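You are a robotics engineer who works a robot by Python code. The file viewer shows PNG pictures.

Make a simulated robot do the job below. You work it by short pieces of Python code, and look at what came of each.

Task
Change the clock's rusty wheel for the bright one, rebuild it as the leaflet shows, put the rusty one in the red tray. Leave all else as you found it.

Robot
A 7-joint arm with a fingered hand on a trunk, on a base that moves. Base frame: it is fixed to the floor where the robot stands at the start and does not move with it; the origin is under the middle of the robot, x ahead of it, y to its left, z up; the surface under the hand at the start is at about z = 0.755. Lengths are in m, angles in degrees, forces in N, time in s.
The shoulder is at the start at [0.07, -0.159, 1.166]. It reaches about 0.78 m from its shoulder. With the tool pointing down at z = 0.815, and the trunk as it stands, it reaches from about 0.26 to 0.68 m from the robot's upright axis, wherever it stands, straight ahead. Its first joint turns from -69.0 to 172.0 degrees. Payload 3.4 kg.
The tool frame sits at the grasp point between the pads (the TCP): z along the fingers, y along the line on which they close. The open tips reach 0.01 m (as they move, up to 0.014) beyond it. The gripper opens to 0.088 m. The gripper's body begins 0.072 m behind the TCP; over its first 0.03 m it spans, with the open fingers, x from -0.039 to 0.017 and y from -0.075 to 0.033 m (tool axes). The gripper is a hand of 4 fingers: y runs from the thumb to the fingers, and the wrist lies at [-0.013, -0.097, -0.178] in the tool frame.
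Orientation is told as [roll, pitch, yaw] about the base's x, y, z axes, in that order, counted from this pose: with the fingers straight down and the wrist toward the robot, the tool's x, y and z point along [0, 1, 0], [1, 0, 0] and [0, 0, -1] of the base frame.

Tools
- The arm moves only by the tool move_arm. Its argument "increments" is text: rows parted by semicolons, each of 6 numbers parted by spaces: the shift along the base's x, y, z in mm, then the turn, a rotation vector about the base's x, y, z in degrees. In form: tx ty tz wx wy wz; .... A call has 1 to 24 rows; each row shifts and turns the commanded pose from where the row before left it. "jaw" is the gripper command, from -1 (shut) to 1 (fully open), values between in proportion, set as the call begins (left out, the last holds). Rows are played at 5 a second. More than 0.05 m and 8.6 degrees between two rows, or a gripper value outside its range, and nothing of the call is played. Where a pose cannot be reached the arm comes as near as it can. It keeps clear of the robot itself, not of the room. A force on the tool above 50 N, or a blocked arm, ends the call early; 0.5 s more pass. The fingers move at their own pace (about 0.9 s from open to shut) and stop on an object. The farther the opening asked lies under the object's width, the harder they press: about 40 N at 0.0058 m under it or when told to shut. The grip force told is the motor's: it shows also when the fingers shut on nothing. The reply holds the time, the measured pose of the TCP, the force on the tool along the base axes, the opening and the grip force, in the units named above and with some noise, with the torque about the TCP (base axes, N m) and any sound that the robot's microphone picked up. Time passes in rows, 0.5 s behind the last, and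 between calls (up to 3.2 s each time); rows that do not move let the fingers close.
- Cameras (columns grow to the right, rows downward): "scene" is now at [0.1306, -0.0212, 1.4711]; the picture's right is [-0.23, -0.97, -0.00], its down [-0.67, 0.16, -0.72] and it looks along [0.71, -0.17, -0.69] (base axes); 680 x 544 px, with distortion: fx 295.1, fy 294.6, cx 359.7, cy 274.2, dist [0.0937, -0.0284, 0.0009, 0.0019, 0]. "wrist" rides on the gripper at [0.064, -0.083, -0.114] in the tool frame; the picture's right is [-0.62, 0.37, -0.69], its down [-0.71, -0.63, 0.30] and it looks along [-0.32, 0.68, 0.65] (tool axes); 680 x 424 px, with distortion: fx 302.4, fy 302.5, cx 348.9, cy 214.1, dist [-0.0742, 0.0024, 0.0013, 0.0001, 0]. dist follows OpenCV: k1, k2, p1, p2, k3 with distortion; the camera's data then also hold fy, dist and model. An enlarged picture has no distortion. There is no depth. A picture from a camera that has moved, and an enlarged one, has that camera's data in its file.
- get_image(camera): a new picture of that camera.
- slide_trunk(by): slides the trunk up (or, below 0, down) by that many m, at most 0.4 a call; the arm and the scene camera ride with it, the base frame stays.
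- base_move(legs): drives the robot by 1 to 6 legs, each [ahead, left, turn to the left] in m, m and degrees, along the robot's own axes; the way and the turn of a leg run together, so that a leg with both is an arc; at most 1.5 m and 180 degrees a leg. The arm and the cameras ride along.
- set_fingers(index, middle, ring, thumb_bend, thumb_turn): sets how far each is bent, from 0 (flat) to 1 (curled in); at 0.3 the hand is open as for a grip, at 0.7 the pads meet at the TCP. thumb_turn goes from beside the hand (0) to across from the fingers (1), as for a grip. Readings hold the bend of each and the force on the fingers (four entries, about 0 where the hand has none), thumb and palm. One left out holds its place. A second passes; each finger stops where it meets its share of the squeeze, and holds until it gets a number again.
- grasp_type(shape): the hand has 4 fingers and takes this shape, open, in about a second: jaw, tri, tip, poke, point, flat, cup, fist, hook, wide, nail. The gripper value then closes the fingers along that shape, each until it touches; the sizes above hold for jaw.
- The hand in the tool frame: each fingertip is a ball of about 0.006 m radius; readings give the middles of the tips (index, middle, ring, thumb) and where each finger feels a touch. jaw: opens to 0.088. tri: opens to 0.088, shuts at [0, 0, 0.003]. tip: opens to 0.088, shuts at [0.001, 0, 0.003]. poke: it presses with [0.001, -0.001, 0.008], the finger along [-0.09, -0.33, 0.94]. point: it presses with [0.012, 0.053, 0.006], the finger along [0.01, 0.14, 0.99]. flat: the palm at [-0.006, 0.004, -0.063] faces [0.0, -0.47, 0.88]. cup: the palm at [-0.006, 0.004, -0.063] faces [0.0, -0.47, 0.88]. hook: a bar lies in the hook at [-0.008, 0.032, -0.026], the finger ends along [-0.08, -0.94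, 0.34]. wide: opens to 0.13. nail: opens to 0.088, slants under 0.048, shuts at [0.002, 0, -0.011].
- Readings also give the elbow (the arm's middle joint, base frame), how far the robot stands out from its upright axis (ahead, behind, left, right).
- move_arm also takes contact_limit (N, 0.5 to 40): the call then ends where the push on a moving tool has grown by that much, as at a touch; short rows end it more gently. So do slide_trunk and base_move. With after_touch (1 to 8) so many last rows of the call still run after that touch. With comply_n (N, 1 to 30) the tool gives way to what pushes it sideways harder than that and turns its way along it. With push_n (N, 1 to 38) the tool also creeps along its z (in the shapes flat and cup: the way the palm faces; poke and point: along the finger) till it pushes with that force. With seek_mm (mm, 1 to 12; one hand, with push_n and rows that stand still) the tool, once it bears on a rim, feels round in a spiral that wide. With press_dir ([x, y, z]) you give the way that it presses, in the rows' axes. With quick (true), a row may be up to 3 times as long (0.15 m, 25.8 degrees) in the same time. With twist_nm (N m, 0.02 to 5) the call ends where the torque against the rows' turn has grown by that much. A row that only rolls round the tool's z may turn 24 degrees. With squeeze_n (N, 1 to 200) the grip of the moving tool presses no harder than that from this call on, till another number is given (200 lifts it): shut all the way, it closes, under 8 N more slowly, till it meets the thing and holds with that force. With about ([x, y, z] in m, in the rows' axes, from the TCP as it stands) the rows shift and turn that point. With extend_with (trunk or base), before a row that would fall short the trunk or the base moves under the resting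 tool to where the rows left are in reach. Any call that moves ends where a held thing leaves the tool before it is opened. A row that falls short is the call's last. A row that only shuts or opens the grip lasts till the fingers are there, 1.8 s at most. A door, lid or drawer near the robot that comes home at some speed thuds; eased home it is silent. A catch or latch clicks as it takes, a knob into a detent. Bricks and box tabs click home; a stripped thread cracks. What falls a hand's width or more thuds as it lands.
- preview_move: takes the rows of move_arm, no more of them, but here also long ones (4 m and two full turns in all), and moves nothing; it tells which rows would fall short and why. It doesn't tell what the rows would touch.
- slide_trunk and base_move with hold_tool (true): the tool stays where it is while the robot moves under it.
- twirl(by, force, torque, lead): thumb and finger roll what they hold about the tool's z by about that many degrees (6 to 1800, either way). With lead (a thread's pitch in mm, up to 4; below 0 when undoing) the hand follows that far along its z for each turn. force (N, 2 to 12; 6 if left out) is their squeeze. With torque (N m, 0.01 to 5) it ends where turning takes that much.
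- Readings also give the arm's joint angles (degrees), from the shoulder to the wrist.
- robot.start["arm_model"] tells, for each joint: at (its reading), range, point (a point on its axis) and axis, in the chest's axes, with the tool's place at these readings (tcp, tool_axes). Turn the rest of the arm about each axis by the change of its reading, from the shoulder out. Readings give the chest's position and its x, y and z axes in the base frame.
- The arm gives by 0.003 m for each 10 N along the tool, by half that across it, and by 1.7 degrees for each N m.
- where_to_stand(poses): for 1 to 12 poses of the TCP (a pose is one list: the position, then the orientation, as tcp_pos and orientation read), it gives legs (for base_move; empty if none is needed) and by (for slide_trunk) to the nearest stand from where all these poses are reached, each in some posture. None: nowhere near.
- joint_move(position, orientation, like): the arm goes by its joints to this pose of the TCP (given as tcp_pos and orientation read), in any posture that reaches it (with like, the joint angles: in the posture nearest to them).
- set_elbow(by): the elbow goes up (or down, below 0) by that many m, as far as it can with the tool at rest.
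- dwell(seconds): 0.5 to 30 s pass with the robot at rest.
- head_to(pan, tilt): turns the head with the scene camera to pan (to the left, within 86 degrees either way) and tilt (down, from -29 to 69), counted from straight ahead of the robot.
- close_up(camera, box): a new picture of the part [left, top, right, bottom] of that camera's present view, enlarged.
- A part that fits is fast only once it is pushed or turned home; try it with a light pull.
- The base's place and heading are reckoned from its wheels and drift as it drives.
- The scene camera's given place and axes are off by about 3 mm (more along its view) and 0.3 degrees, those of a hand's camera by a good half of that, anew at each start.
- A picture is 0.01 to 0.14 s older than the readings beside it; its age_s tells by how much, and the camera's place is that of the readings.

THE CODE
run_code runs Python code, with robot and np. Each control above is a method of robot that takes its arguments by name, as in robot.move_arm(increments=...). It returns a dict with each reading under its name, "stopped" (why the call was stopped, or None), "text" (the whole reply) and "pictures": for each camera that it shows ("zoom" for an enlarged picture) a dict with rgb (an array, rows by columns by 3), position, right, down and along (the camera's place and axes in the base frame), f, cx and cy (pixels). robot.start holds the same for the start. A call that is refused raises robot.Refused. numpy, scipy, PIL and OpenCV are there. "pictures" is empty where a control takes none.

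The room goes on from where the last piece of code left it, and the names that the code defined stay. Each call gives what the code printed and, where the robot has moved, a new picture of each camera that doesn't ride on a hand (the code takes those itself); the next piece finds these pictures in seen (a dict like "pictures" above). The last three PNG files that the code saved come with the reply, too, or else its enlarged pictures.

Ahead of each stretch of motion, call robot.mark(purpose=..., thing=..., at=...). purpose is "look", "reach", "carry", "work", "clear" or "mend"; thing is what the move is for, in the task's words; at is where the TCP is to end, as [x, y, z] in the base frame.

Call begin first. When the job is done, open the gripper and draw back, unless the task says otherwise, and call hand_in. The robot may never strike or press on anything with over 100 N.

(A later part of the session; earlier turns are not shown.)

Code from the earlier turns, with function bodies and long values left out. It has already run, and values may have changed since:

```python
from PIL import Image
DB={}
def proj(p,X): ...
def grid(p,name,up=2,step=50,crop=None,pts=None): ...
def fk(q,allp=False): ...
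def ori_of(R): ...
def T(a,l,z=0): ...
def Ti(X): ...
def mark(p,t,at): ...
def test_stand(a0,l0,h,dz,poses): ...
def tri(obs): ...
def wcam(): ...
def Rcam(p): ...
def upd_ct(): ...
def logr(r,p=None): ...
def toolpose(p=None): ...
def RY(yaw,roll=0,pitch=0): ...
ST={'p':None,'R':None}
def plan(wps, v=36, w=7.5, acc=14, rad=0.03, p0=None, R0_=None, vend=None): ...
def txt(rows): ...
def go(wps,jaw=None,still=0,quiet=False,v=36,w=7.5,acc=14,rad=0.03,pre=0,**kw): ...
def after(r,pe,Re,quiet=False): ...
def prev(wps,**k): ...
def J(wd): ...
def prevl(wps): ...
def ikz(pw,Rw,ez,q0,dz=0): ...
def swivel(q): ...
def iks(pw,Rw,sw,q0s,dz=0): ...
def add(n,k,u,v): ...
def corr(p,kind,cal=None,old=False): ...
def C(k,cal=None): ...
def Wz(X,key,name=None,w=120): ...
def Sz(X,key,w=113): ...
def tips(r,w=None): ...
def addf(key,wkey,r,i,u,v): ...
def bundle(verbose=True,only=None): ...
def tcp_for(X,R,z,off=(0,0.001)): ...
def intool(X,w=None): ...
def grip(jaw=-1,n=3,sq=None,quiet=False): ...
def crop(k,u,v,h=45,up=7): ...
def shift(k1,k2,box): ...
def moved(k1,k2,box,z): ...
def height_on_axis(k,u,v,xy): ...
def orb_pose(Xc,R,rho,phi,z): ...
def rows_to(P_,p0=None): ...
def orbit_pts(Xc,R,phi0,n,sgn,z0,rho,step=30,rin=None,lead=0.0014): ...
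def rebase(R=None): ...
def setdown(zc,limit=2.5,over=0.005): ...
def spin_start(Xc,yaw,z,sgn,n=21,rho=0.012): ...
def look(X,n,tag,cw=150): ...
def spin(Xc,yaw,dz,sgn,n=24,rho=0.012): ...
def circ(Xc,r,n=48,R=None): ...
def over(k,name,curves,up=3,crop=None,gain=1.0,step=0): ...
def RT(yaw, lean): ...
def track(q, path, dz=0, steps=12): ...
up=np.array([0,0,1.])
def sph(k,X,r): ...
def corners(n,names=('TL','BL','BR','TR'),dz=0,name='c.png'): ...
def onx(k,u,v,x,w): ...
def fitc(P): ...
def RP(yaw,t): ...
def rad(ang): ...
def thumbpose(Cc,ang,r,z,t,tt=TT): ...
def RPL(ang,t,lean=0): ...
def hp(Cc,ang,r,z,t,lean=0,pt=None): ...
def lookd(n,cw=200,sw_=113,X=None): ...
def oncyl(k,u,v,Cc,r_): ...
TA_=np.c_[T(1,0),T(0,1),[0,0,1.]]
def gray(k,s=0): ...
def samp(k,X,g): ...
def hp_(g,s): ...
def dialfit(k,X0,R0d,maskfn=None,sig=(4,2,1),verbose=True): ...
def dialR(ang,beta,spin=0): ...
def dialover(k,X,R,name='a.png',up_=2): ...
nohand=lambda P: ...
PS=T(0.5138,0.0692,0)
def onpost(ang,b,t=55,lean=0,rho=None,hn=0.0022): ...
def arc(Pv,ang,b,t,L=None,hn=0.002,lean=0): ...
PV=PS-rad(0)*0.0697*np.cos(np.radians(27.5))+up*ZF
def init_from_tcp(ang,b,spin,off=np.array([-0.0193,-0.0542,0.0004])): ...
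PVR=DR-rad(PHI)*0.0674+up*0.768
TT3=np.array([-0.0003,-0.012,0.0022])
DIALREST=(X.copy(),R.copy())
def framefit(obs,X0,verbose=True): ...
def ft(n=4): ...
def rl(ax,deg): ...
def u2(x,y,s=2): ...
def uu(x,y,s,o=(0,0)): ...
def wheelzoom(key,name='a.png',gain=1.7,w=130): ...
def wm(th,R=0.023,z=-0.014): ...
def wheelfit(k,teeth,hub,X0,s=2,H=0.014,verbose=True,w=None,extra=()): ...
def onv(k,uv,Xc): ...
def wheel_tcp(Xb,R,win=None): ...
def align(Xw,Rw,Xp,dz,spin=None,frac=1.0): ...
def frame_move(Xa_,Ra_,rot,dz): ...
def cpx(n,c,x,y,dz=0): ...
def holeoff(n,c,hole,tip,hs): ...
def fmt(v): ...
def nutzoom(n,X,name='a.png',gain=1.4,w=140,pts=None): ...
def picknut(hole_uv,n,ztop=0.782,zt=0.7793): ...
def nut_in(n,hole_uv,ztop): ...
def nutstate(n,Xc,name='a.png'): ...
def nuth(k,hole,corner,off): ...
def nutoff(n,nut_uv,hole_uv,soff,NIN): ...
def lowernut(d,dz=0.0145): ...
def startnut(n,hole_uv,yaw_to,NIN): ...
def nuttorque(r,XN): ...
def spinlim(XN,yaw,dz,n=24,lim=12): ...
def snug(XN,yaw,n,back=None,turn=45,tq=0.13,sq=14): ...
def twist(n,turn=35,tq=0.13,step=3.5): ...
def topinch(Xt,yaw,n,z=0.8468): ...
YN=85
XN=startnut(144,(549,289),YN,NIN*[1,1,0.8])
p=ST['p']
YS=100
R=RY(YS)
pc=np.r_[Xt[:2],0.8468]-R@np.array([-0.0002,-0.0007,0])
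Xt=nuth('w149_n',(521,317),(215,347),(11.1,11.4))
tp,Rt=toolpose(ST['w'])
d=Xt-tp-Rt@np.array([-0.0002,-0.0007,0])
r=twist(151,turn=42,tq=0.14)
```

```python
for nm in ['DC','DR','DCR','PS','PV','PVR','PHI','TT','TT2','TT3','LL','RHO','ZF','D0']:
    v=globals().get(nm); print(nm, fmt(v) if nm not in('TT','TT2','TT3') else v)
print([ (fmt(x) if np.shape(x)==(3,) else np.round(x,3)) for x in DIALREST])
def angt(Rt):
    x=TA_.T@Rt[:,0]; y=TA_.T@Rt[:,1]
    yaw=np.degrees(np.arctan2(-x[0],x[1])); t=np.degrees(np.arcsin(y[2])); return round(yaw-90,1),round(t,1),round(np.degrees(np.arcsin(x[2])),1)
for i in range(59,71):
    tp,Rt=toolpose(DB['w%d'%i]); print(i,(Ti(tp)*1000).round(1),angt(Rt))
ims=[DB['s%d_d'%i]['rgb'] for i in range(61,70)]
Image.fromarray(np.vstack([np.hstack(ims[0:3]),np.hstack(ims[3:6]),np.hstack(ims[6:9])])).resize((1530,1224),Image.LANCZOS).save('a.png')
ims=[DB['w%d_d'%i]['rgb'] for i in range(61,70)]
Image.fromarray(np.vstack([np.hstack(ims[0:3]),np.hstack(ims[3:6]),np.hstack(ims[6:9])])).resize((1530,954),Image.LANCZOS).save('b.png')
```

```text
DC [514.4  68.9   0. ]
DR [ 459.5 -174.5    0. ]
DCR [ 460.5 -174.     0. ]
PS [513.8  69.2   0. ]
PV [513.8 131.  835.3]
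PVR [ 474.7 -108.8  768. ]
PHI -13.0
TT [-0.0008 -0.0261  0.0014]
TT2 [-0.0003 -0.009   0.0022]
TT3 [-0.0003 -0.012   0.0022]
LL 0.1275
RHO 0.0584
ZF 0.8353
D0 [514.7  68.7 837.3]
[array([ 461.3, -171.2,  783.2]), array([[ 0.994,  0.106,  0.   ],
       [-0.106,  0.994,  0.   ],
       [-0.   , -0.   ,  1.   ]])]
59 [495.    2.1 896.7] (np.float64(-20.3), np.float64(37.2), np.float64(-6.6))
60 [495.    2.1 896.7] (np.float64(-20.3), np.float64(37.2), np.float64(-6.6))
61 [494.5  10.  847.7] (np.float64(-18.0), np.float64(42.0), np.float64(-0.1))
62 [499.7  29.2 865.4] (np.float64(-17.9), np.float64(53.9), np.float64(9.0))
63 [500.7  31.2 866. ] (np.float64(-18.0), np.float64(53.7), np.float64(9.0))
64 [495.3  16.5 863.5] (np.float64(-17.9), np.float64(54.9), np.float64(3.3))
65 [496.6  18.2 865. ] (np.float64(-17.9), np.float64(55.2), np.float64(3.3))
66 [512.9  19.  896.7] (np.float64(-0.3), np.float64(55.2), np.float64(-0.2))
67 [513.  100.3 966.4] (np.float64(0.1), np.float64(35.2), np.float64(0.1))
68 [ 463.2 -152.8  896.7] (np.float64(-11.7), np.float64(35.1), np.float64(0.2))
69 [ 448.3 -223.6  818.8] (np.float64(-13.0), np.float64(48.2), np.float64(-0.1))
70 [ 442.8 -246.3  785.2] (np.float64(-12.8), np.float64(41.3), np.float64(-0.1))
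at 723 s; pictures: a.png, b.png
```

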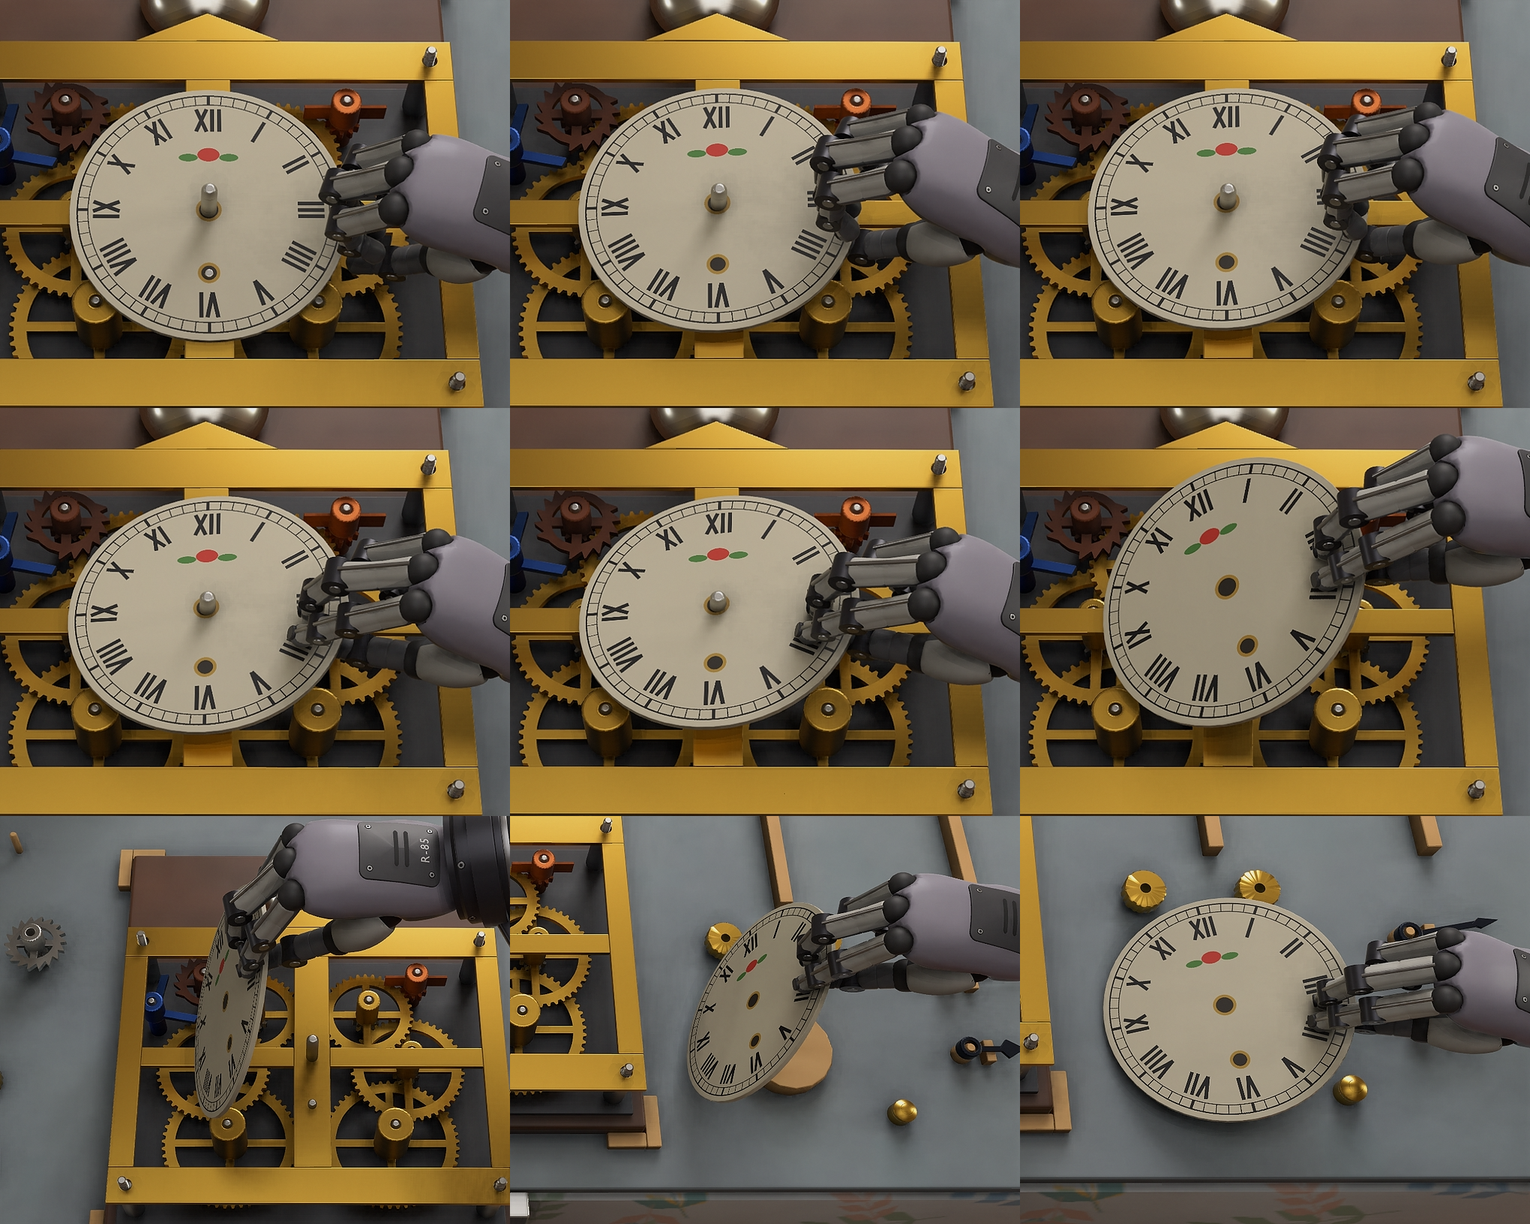

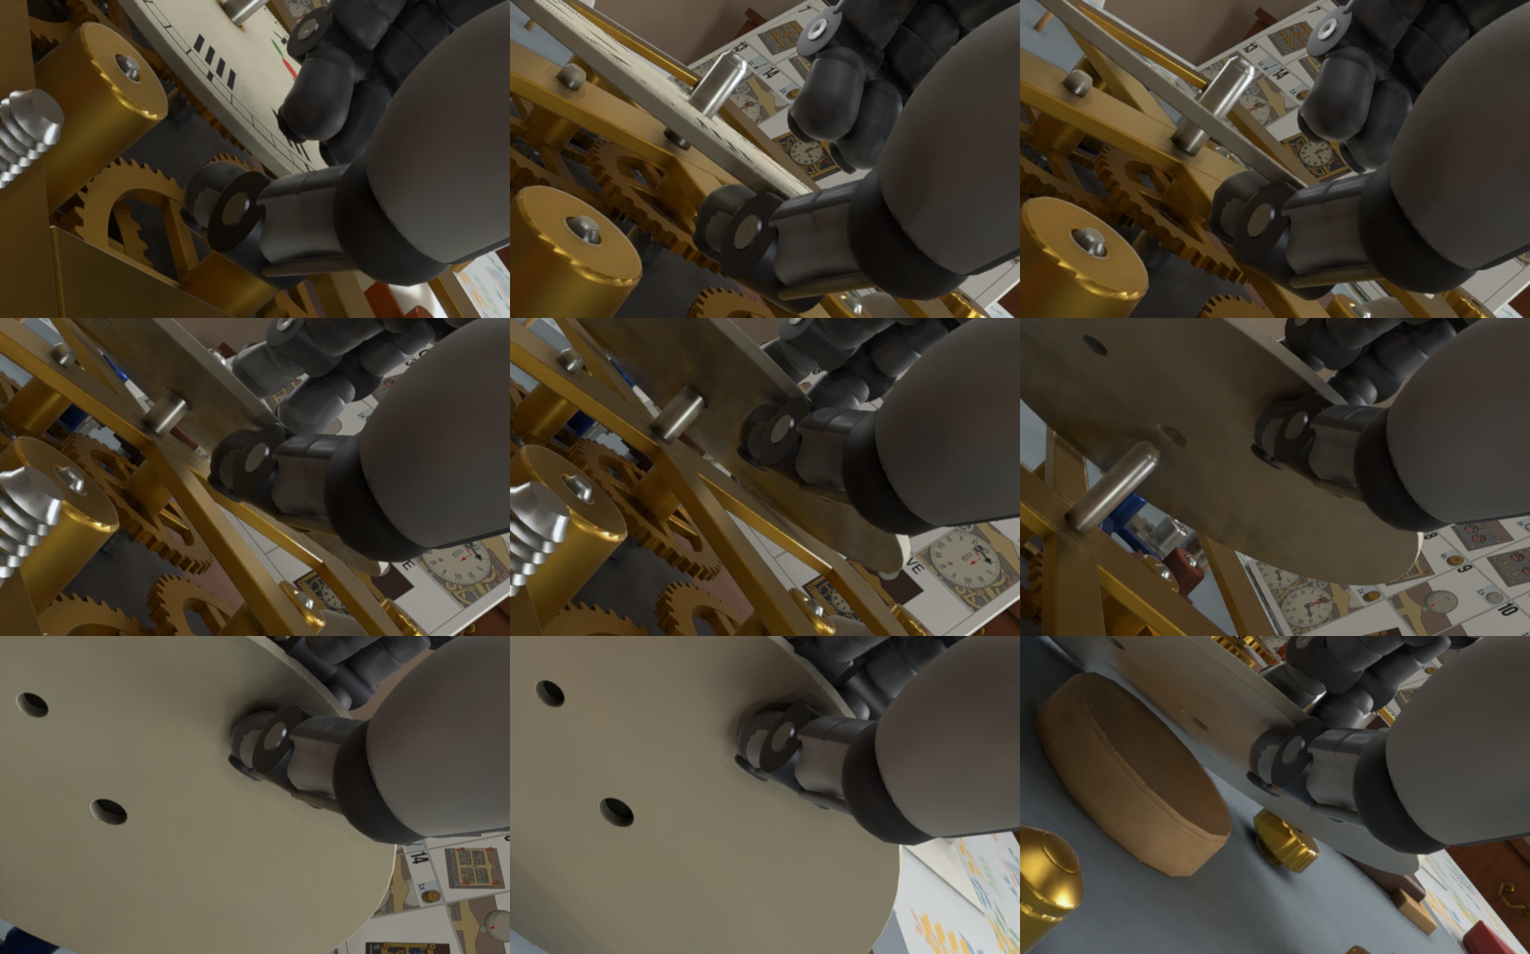

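```python
for i in range(61,71):
    w=DB['w%d'%i]; tp,Rt=toolpose(w); c=np.array(w['position']); al=np.array(w['along'])
    print(i,'cam',(Ti(c)*1000).round(0),'along',Ti(al).round(2),'BR nut in tool',(Rt.T@(T(0.4233,-0.047,0.849)-tp)*1000).round(0))
ST0=ST['w']; tp,Rt=toolpose(ST['w']); c=np.array(ST['w']['position'])
Sz(c,'s151_cam'); 
w=ST['w']; ax=[np.array(w[k]) for k in ('right','down','along')]
box=np.array([c+ax[0]*i*0.016+ax[1]*j*0.012+ax[2]*k for i in (-1,1) for j in (-1,1) for k in (0,-0.024)])
grid(DB['s151_cam'],'a.png',up=2,pts=proj(C('s151_cam'),np.vstack([box,c])))
w=DB['w86'] if 'w86' in DB else DB['w103']; c=np.array(w['position']); ax=[np.array(w[k]) for k in ('right','down','along')]
box=np.array([c+ax[0]*i*0.016+ax[1]*j*0.012+ax[2]*k for i in (-1,1) for j in (-1,1) for k in (0,-0.024)])
grid(DB['s103_f'],'b.png',up=4,crop=(480,200,680,380),pts=proj(C('s103_f'),np.vstack([box,c])))
```

```text
61 cam [ 391. -101.  877.] along [ 0.6   0.8  -0.03] BR nut in tool [ 50. -56. -52.]
62 cam [396. -85. 873.] along [0.62 0.78 0.13] BR nut in tool [ 46. -75. -65.]
63 cam [397. -83. 874.] along [0.62 0.78 0.13] BR nut in tool [ 46. -77. -66.]
64 cam [391. -98. 864.] along [0.6  0.78 0.17] BR nut in tool [ 48. -61. -58.]
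65 cam [392. -96. 865.] along [0.6  0.78 0.17] BR nut in tool [ 49. -64. -59.]
66 cam [ 448. -121.  893.] along [0.33 0.93 0.19] BR nut in tool [ 89. -77. -27.]
67 cam [ 449.  -33. 1012.] along [ 0.32  0.94 -0.14] BR nut in tool [  90. -188.   11.]
68 cam [ 373. -270.  942.] along [ 0.51  0.85 -0.14] BR nut in tool [60. 51. 94.]
69 cam [ 354. -346.  833.] along [0.53 0.85 0.07] BR nut in tool [ 64. 134. 104.]
70 cam [ 350. -366.  816.] along [ 0.53  0.85 -0.04] BR nut in tool [ 63. 185.  78.]
at 723 s; pictures: a.png, b.png
```

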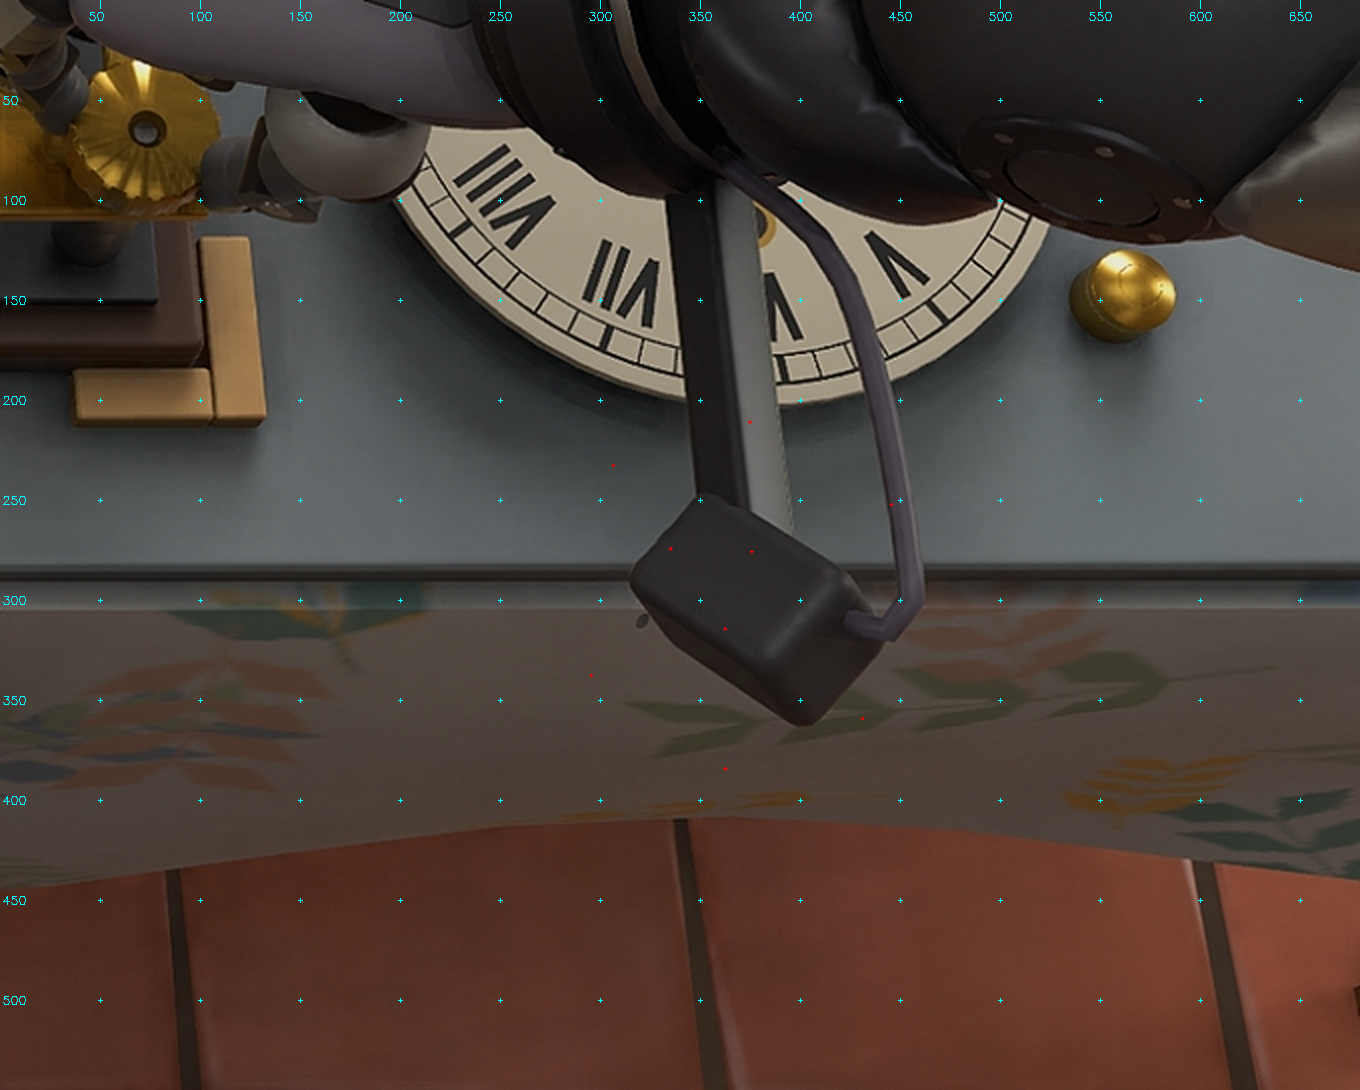

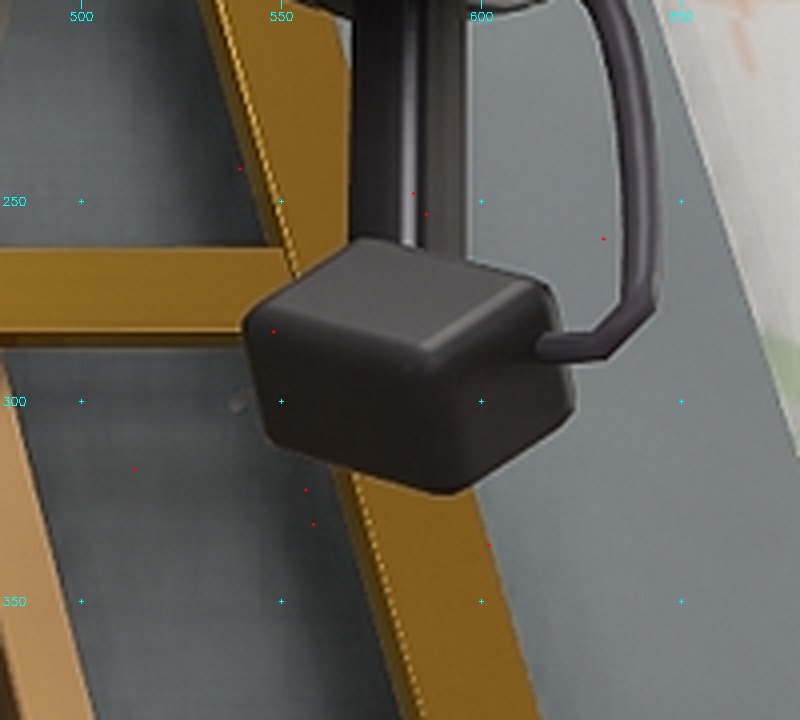

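```python
DRC=np.r_[DIALREST[0][:2],0]
def hq(r_,z,t,ang=-13): return hp(DRC,ang,r_,z,t,pt=TT3)
PVR2=DRC-rad(-13)*0.0672+up*0.768
print(fmt(PVR2),fmt(PVR))
pre=[(ST['p']+up*0.035,ST['R']),hq(0.087,0.84,42),hq(0.087,0.7765,42),hq(0.058,0.7765,42),arc(PVR2,-13,22,48),arc(PVR2,-13,45,42),arc(PVR2,-13,69.5,35)]
p_,R_=arc(PVR2,-13,69.5,35); p2_,R2_=arc(PV,0,69.5,35)
pre+=[(np.r_[p_[:2],0.99],R_),(np.r_[p2_[:2],0.99],R2_),(p2_,R2_),arc(PV,0,45,48),arc(PV,0,28,55),onpost(-19.6,13),hp(np.r_[PS[:2],0],-18,0.066,0.828,42,pt=TT3),hp(np.r_[PS[:2],0],-18,0.08,0.828,42,pt=TT3)]
print(prevl(pre))
for w_,o_ in zip(pre,track(np.array(ST['last']['joint angles']),pre)): print(fmt(w_[0]),o_)
```

```text
[ 476.4 -105.7  768. ] [ 474.7 -108.8  768. ]
every row is in reach
[422.  -47.1 882.3] (array([ 121.,   88.,   31.,  142., -108.,  -36.,   -7.]), np.float64(0.0), 81)
[ 443.1 -248.7  849.7] (array([ 163.,  122.,    9.,   72.,  -40.,  -94., -109.]), np.float64(0.0), 102)
[ 443.1 -248.7  786.2] (array([ 169.,  126.,    0.,   63.,  -43.,  -93., -118.]), np.float64(9.3), 100)
[ 449.6 -220.4  786.2] (array([ 169.,  128.,    0.,   67.,  -45.,  -90., -115.]), np.float64(5.1), 103)
[ 450.  -220.2  817.6] (array([ 169.,  126.,    0.,   67.,  -38.,  -94., -115.]), np.float64(2.7), 102)
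[ 456.4 -192.2  859.6] (array([ 159.,  121.,    7.,   86.,  -38.,  -82., -106.]), np.float64(0.0), 100)
[ 466.8 -147.4  888.1] (array([153., 116.,  11., 102., -42., -69., -96.]), np.float64(0.0), 99)
[ 466.8 -147.4  990. ] (array([145., 114.,  33., 111., -40., -72., -80.]), np.float64(0.0), 104)
[513.8  88.2 990. ] (array([169., 146.,  -3., 134., -83., -55., -59.]), np.float64(79.7), 142)
[513.8  88.2 955.4] (array([169., 146.,  -6., 130., -84., -55., -63.]), np.float64(72.7), 141)
[513.8  42.3 926.9] (array([169., 146.,  -2., 117., -65., -62., -79.]), np.float64(51.3), 138)
[513.8  19.4 896.9] (array([169., 146.,  -3., 108., -56., -66., -89.]), np.float64(46.6), 135)
[494.9  16.1 867.2] (array([166., 146.,  -6., 106., -54., -57., -96.]), np.float64(0.0), 133)
[495.4  13.6 837.7] (array([169., 142.,  -9., 107., -67., -54., -86.]), np.float64(0.0), 129)
[4.911e+02 3.000e-01 8.377e+02] (array([167., 141.,  -7., 107., -65., -56., -87.]), np.float64(0.0), 127)
at 723 s; pictures: scene
```

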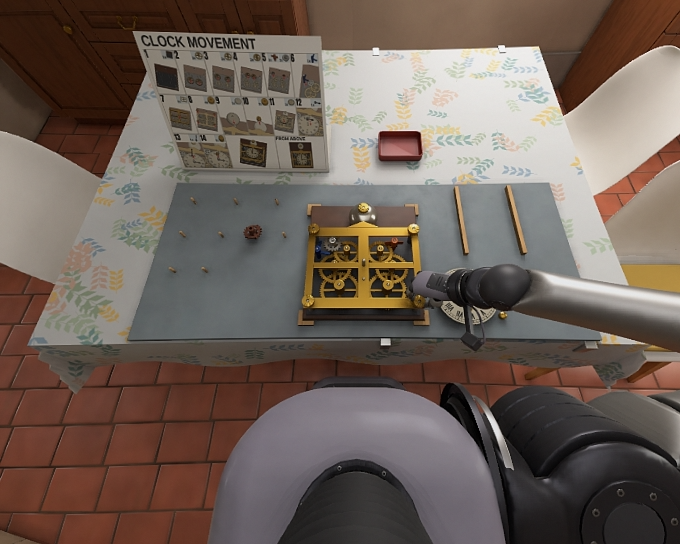

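```python
r=ST['last']; CH=np.array(r['chest position']); CR=np.array(r['chest axes']).T
qg=np.array([103,43,12,108,-111,57,0.]); print(swivel(qg))
for sw in (10,25,40):
  for seed in (qg,np.array([100,60,10,70,-130,70,30.]),np.array([100,60,10,70,-40,-60,-110.])):
    q0,e,el=iks(*hq(0.087,0.84,42),sw,[seed]); print(sw,q0.round(0),round(e,1))
q0,e,el=iks(*hq(0.087,0.84,42),25,[qg])
for w_,o_ in zip(pre[1:],track(q0,pre[1:])): print(fmt(w_[0]),o_)
```

```text
28.10432956269128
10 [ 103.   63.   -3.   71. -143.   93.   22.] 0.0
10 [ 103.   63.   -3.   71. -143.   93.   22.] 0.0
10 [ 103.   63.   -3.   71.   37.  -93. -158.] 0.0
25 [ 101.   72.   11.   71. -155.   89.   29.] 0.0
25 [ 101.   72.   11.   71. -155.   89.   29.] 0.0
25 [ 101.   72.   11.   71.   25.  -89. -151.] 0.0
40 [  95.   77.   24.   71. -163.   87.   34.] 0.1
40 [  95.   77.   24.   71. -163.   87.   34.] 0.1
40 [  86.   80.   37.   71.   12.  -86. -143.] 0.0
[ 443.1 -248.7  849.7] (array([ 101.,   72.,   11.,   71., -155.,   89.,   29.]), np.float64(0.0), 25)
[ 443.1 -248.7  786.2] (array([  74.,   60.,   21.,   55., -142.,   95.,   22.]), np.float64(0.0), 8)
[ 449.6 -220.4  786.2] (array([  78.,   61.,   20.,   63., -143.,   89.,   21.]), np.float64(0.0), 13)
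[ 450.  -220.2  817.6] (array([  81.,   63.,   20.,   65., -144.,   94.,   23.]), np.float64(0.0), 15)
[ 456.4 -192.2  859.6] (array([ 112.,   73.,    8.,   85., -157.,   76.,   31.]), np.float64(0.0), 34)
[ 466.8 -147.4  888.1] (array([ 137.,   70.,   -8.,  101., -161.,   60.,   37.]), np.float64(0.0), 40)
[ 466.8 -147.4  990. ] (array([ 164.,   56.,  -29.,  111., -152.,   66.,   41.]), np.float64(0.0), 35)
[513.8  88.2 990. ] (array([ 127.,   39.,   24.,  115., -136.,   42.,   40.]), np.float64(0.0), 44)
[513.8  88.2 955.4] (array([ 120.,   39.,   26.,  112., -135.,   41.,   36.]), np.float64(0.0), 44)
[513.8  42.3 926.9] (array([ 107.,   46.,   26.,  102., -138.,   59.,   29.]), np.float64(0.0), 44)
[513.8  19.4 896.9] (array([  96.,   46.,   28.,   92., -138.,   71.,   25.]), np.float64(0.0), 41)
[494.9  16.1 867.2] (array([  89.,   57.,   31.,  105., -125.,   58.,    5.]), np.float64(0.0), 45)
[495.4  13.6 837.7] (array([  94.,   55.,   28.,  107., -125.,   46.,    7.]), np.float64(0.0), 44)
[4.911e+02 3.000e-01 8.377e+02] (array([  95.,   56.,   26.,  107., -127.,   47.,    8.]), np.float64(0.0), 43)
at 723 s; pictures: none, as the robot has not moved
```

```python
pA=ST['p']+up*0.06+T(0.005,-0.01,0)
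qA=track(np.array(ST['last']['joint angles']),[(pA,ST['R'])])[0][0]; print(qA)
pB,RB=hq(0.087,0.885,42)
for sw in (10,18):
    qB,e,el=iks(pB,RB,sw,[qg]); print(qB.round(0),e)
    for s in np.linspace(0,1,9):
        p_,R_=fk(qA+(qB-qA)*s); print('  ',(Ti(CH+CR@p_)*1000).round(0),angt(CR@R_))
    for w_,o_ in zip(pre[2:],track(qB,pre[2:])): print(fmt(w_[0]),o_)
```

```text
[ 125.   94.   35.  143. -100.  -43.  -13.]
[ 121.   61.  -18.   79. -143.   93.   23.] 3.8541296841600797e-13
   [429. -56. 910.] (np.float64(-29.4), np.float64(0.5), np.float64(-0.4))
   [475. -66. 889.] (np.float64(-37.1), np.float64(8.2), np.float64(-1.7))
   [511. -86. 870.] (np.float64(-42.4), np.float64(15.5), np.float64(-3.4))
   [ 534. -112.  856.] (np.float64(-44.8), np.float64(22.5), np.float64(-5.3))
   [ 542. -139.  848.] (np.float64(-44.1), np.float64(28.7), np.float64(-6.9))
   [ 535. -165.  847.] (np.float64(-40.1), np.float64(33.8), np.float64(-8.0))
   [ 515. -191.  854.] (np.float64(-33.1), np.float64(37.6), np.float64(-7.6))
   [ 482. -218.  869.] (np.float64(-23.7), np.float64(40.2), np.float64(-5.2))
   [ 443. -249.  895.] (np.float64(-13.0), np.float64(42.0), np.float64(-0.0))
[ 443.1 -248.7  786.2] (array([  76.,   55.,    8.,   55., -132.,   99.,   18.]), np.float64(0.0), -4)
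[ 449.6 -220.4  786.2] (array([  81.,   54.,    7.,   63., -133.,   94.,   16.]), np.float64(0.0), 0)
[ 450.  -220.2  817.6] (array([  84.,   56.,    7.,   65., -134.,   99.,   17.]), np.float64(0.0), 3)
[ 456.4 -192.2  859.6] (array([ 111.,   57.,   -9.,   85., -138.,   84.,   18.]), np.float64(0.0), 11)
[ 466.8 -147.4  888.1] (array([ 127.,   50.,  -17.,  101., -135.,   71.,   18.]), np.float64(0.0), 14)
[ 466.8 -147.4  990. ] (array([ 150.,   40.,  -31.,  111., -134.,   76.,   26.]), np.float64(0.0), 13)
[513.8  88.2 990. ] (array([ 133.,   22.,   10.,  115., -115.,   56.,   27.]), np.float64(0.0), 23)
[513.8  88.2 955.4] (array([ 127.,   22.,   11.,  112., -115.,   55.,   23.]), np.float64(0.0), 24)
[513.8  42.3 926.9] (array([ 114.,   31.,   10.,  102., -121.,   71.,   18.]), np.float64(0.0), 24)
[513.8  19.4 896.9] (array([ 102.,   33.,   12.,   92., -123.,   81.,   17.]), np.float64(0.0), 22)
[494.9  16.1 867.2] (array([  97.,   43.,   14.,  105., -110.,   71.,   -2.]), np.float64(0.0), 27)
[495.4  13.6 837.7] (array([ 102.,   39.,   10.,  107., -107.,   60.,   -2.]), np.float64(0.0), 24)
[4.911e+02 3.000e-01 8.377e+02] (array([ 103.,   40.,    8.,  107., -109.,   62.,   -1.]), np.float64(0.0), 22)
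[ 124.   66.  -15.   79. -149.   90.   27.] 2.9704768109851513e-13
   [429. -56. 910.] (np.float64(-29.4), np.float64(0.5), np.float64(-0.4))
   [480. -69. 892.] (np.float64(-37.7), np.float64(8.6), np.float64(-2.5))
   [519. -91. 877.] (np.float64(-43.4), np.float64(16.4), np.float64(-4.6))
   [ 544. -116.  867.] (np.float64(-45.9), np.float64(23.8), np.float64(-6.6))
   [ 553. -142.  861.] (np.float64(-45.1), np.float64(30.3), np.float64(-8.3))
   [ 546. -167.  861.] (np.float64(-40.9), np.float64(35.4), np.float64(-9.2))
   [ 523. -191.  865.] (np.float64(-33.6), np.float64(38.9), np.float64(-8.7))
   [ 488. -217.  875.] (np.float64(-23.9), np.float64(40.9), np.float64(-5.8))
   [ 443. -249.  895.] (np.float64(-13.0), np.float64(42.0), np.float64(-0.0))
[ 443.1 -248.7  786.2] (array([  76.,   57.,   12.,   55., -135.,   98.,   19.]), np.float64(0.0), 0)
[ 449.6 -220.4  786.2] (array([  81.,   57.,   11.,   63., -136.,   92.,   18.]), np.float64(0.0), 4)
[ 450.  -220.2  817.6] (array([  84.,   59.,   11.,   65., -137.,   97.,   19.]), np.float64(0.0), 7)
[ 456.4 -192.2  859.6] (array([ 112.,   62.,   -4.,   85., -144.,   81.,   22.]), np.float64(0.0), 18)
[ 466.8 -147.4  888.1] (array([ 130.,   56.,  -14.,  101., -142.,   67.,   23.]), np.float64(0.0), 21)
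[ 466.8 -147.4  990. ] (array([ 154.,   44.,  -30.,  111., -139.,   73.,   30.]), np.float64(0.0), 19)
[513.8  88.2 990. ] (array([ 132.,   28.,   14.,  115., -121.,   51.,   30.]), np.float64(0.0), 30)
[513.8  88.2 955.4] (array([ 125.,   28.,   16.,  112., -120.,   50.,   26.]), np.float64(0.0), 30)
[513.8  42.3 926.9] (array([ 112.,   36.,   14.,  102., -126.,   67.,   21.]), np.float64(0.0), 30)
[513.8  19.4 896.9] (array([ 101.,   37.,   17.,   92., -127.,   77.,   19.]), np.float64(0.0), 28)
[494.9  16.1 867.2] (array([  96.,   48.,   19.,  105., -115.,   67.,   -0.]), np.float64(0.0), 33)
[495.4  13.6 837.7] (array([ 100.,   44.,   15.,  107., -112.,   55.,    1.]), np.float64(0.0), 31)
[4.911e+02 3.000e-01 8.377e+02] (array([ 101.,   46.,   13.,  107., -114.,   57.,    1.]), np.float64(0.0), 29)
at 723 s; pictures: none, as the robot has not moved
```

```python
pA=ST['p']+up*0.075+T(0.005,-0.012,0)
mark('clear','frame nut',pA)
r=grip(J(0.042),1,quiet=True)
r=go([(ST['p']+up*0.025,None),(pA,None)],v=26,acc=12,rad=0.01,quiet=True); print(r['joint angles'])
mark('reach','dial',hq(0.058,0.7765,42)[0])
r=robot.grasp_type(shape='tri')
qB,e,el=iks(pB,RB,15,[qg])
r=robot.joint_move(position=[float(x) for x in pB],orientation=[float(x) for x in ori_of(RB)],like=[float(x) for x in qB]); after(r,pB,RB)
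r=go([hq(0.088,0.800,42)],v=22,acc=10,jaw=J(0.012),still=1); print(r['fingertips'],[fmt(t) for t in tips(r)])
lookd(152,X=DRC+up*0.783+T(0,-0.03,0))
corners(152,name='c.png')
```

```text
[127.9, 95.0, 35.3, 143.6, -97.5, -46.2, -13.3]
table pose [ 443.9 -249.2  893.1] err [ 0.8 -0.6 -1.5] rot err [ 0.21  0.17 -0.07]
clock: 730.7 | wrist_force: [0.3, -0.2, -0.6] | wrist_torque: [0.03, 0.01, -0.02] | grip_width: 0.0861 | grip_force: 0.0 | finger forces: [0.0, 0.0, 0.0, 0.0, 0.0, 0.1] | joint angles: [120.5, 60.7, -17.6, 79.3, -142.5, 92.9, 23.3] | stopped: None
table pose [ 443.2 -249.7  809.8] err [ 0.3 -0.   0.1] rot err [ 0.26  0.1  -0.08]
clock: 732.6 | wrist_force: [-0.7, -0.1, -0.6] | wrist_torque: [-0.01, -0.02, -0.02] | grip_width: 0.013 | grip_force: 0.0 | finger forces: [0.0, 0.0, 0.0, 0.0, 0.1, 0.0] | joint angles: [85.2, 57.2, 4.1, 61.8, -135.0, 97.1, 18.4] | stopped: None
   > joints allow a turn about the tool's z of: [330.0, -200.0]
[[0.0073, 0.0074, 0.0017], [-0.0086, 0.0079, 0.0008], [-0.0208, -0.006, -0.0478], [0.0009, -0.0069, -0.0003]] [array([ 437.6, -241.6,  813.5]), array([ 453. , -245.4,  814.5]), array([ 455.3, -290. ,  841.1]), array([ 441.1, -254.6,  805.4])]
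at 733 s; pictures: scene, a.png, b.png, c.png
```

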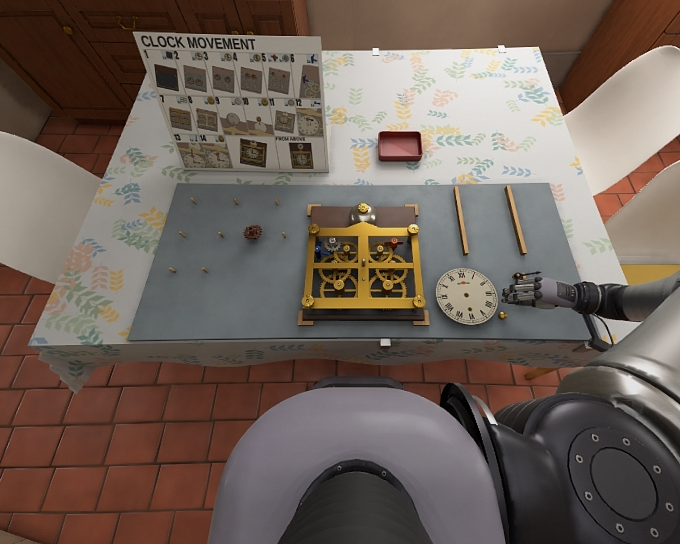

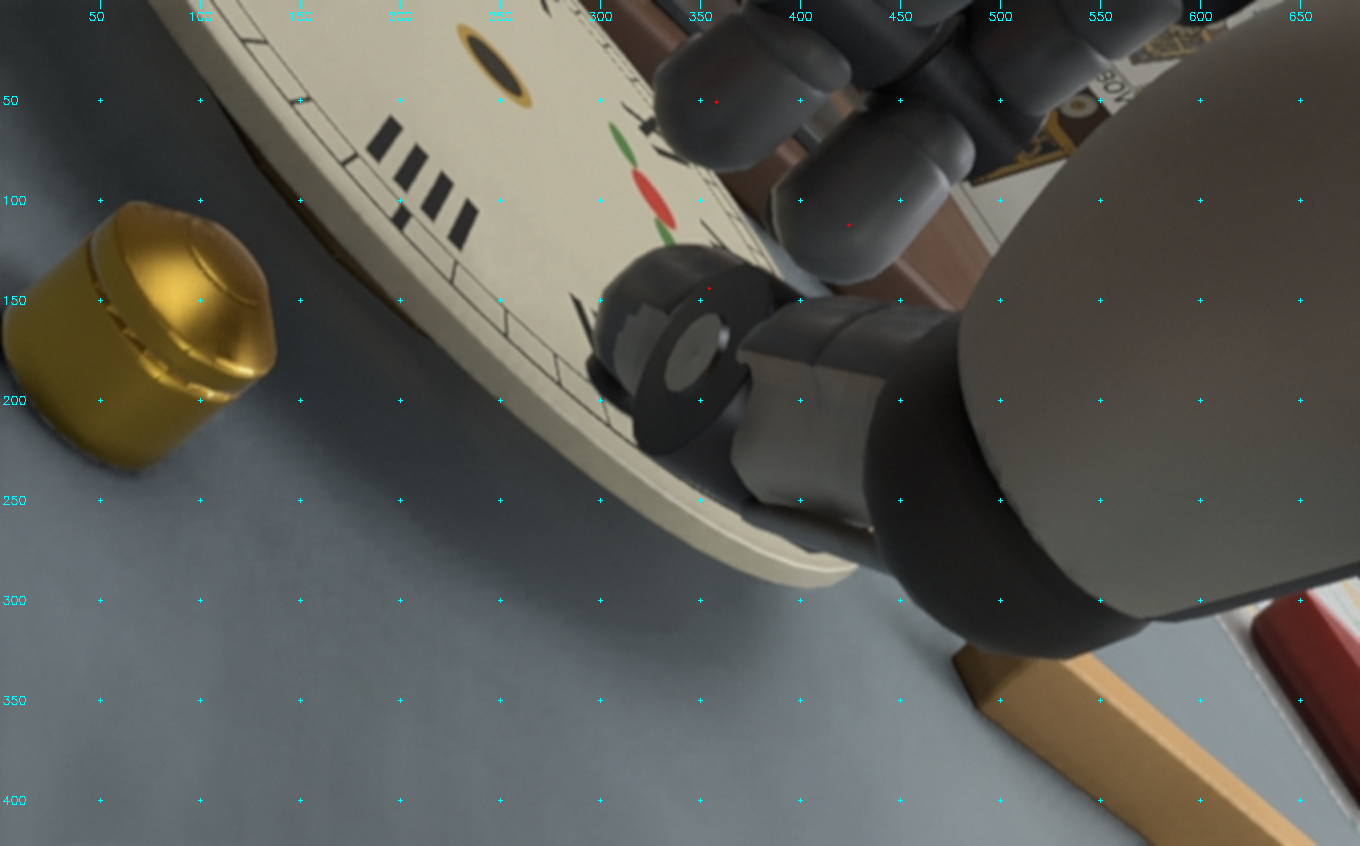

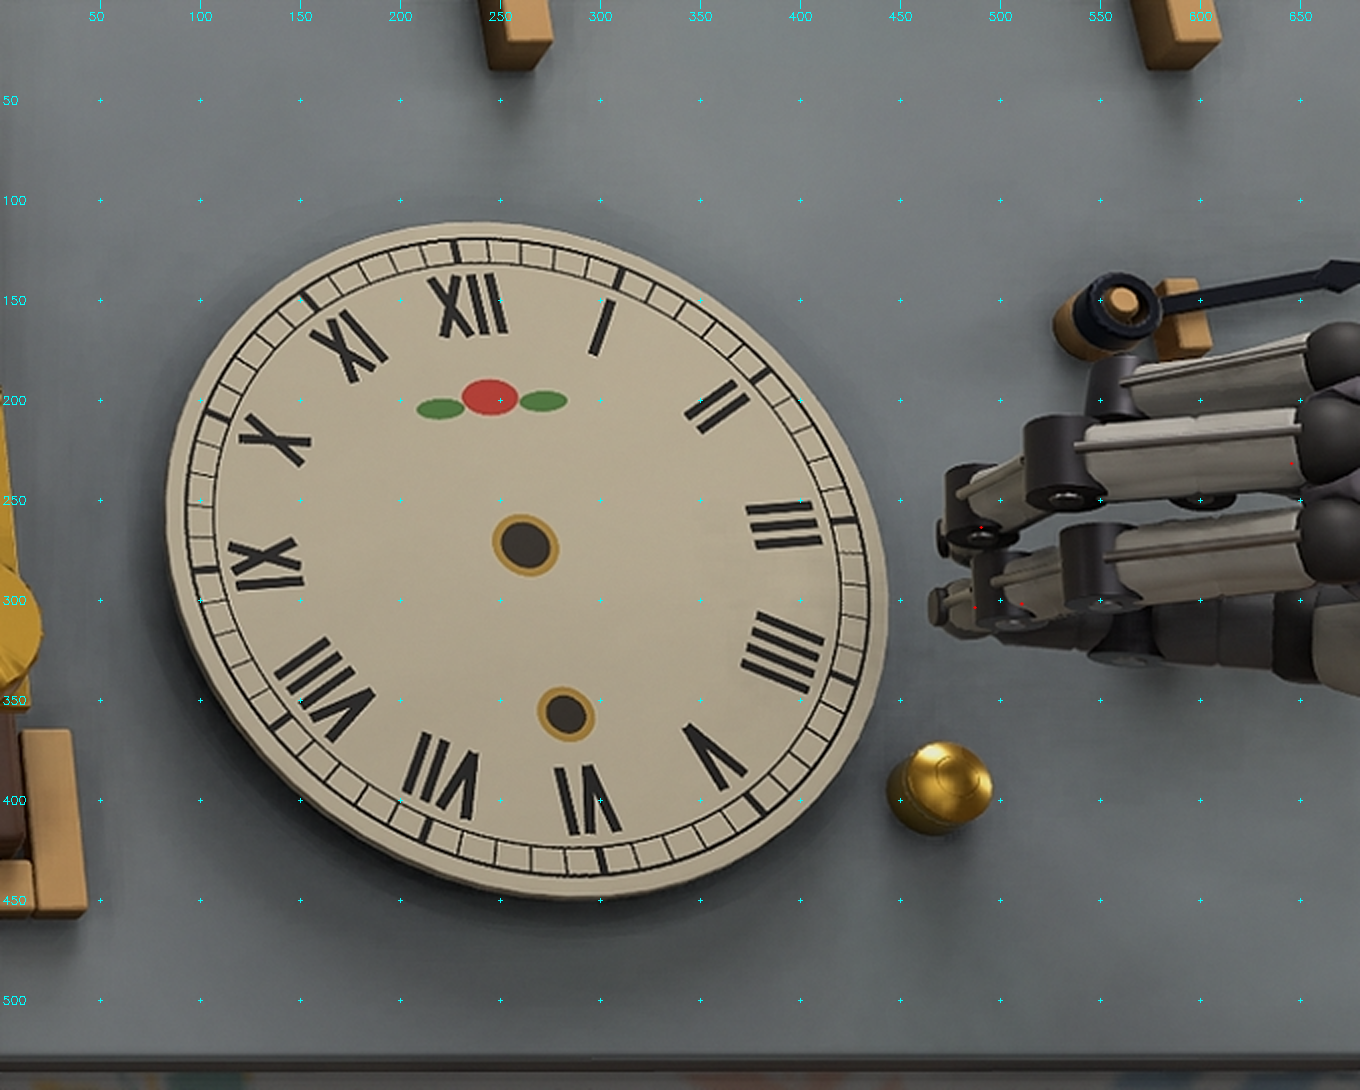

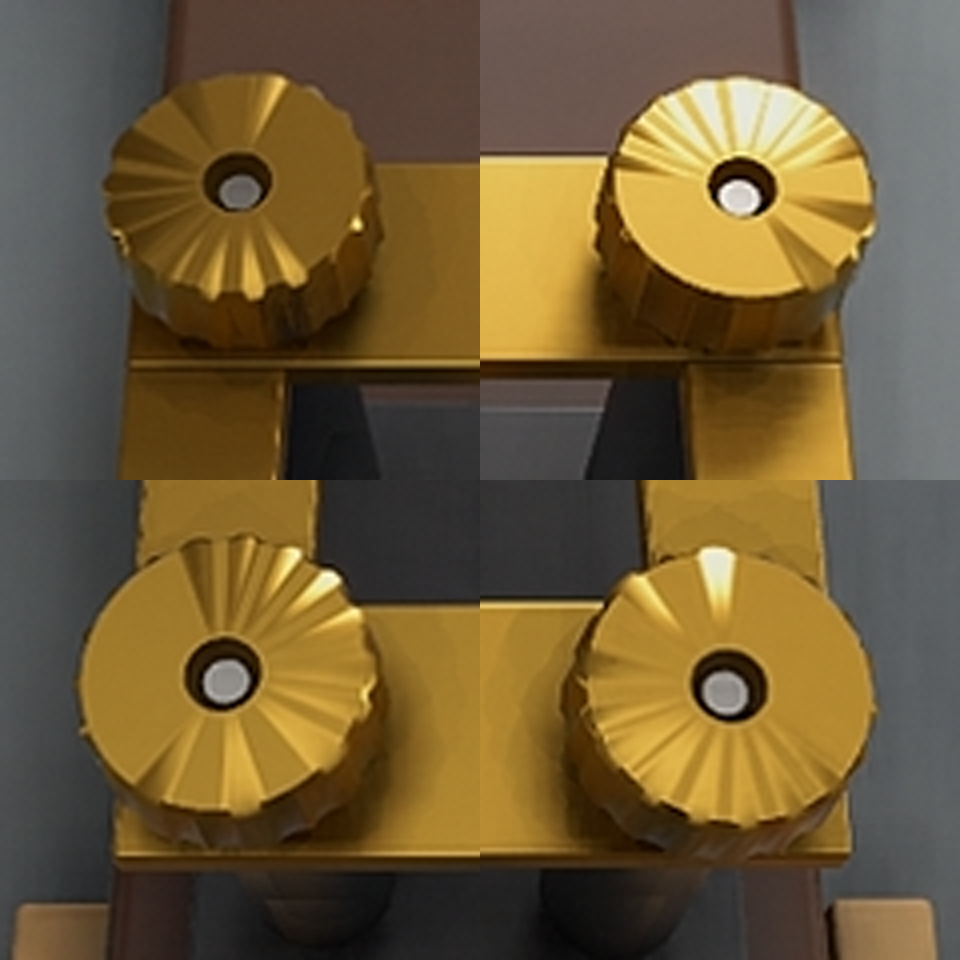

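```python
Xd,Rd=dialfit('s152_d',DIALREST[0],DIALREST[1],None,sig=(2,1))
r=robot.dwell(seconds=0.5); after(r,ST['p'],ST['R']); print(r['fingertips'],r['bend'])
lookd(153,X=DRC+up*0.783+T(0,-0.03,0))
grid(DB['w70_d'],'b.png',up=2)
```

```text
dial centre [ 461.  -171.9  782.9] tilt 0.0 high side ang 125.9 spin 4.6 rms 0.038
table pose [ 443.2 -249.6  809.9] err [0.3 0.1 0.2] rot err [ 0.27  0.11 -0.08]
clock: 733.1 | wrist_force: [0.3, 0.0, -1.2] | wrist_torque: [0.02, -0.02, 0.0] | grip_width: 0.0118 | grip_force: 0.0 | finger forces: [0.1, 0.0, 0.1, 0.1, 0.0, 0.0] | joint angles: [85.3, 57.2, 4.1, 61.9, -135.0, 97.1, 18.4] | stopped: None
   > mean force: [0.04, -0.01, 0.0]
[[0.0069, 0.0113, 0.0033], [-0.0076, 0.0119, 0.003], [-0.0219, -0.007, -0.0473], [0.0004, -0.0114, 0.0026]] [0.65, 0.65, 0.95, 0.65, 1.0]
at 733 s; pictures: scene, a.png, b.png
```

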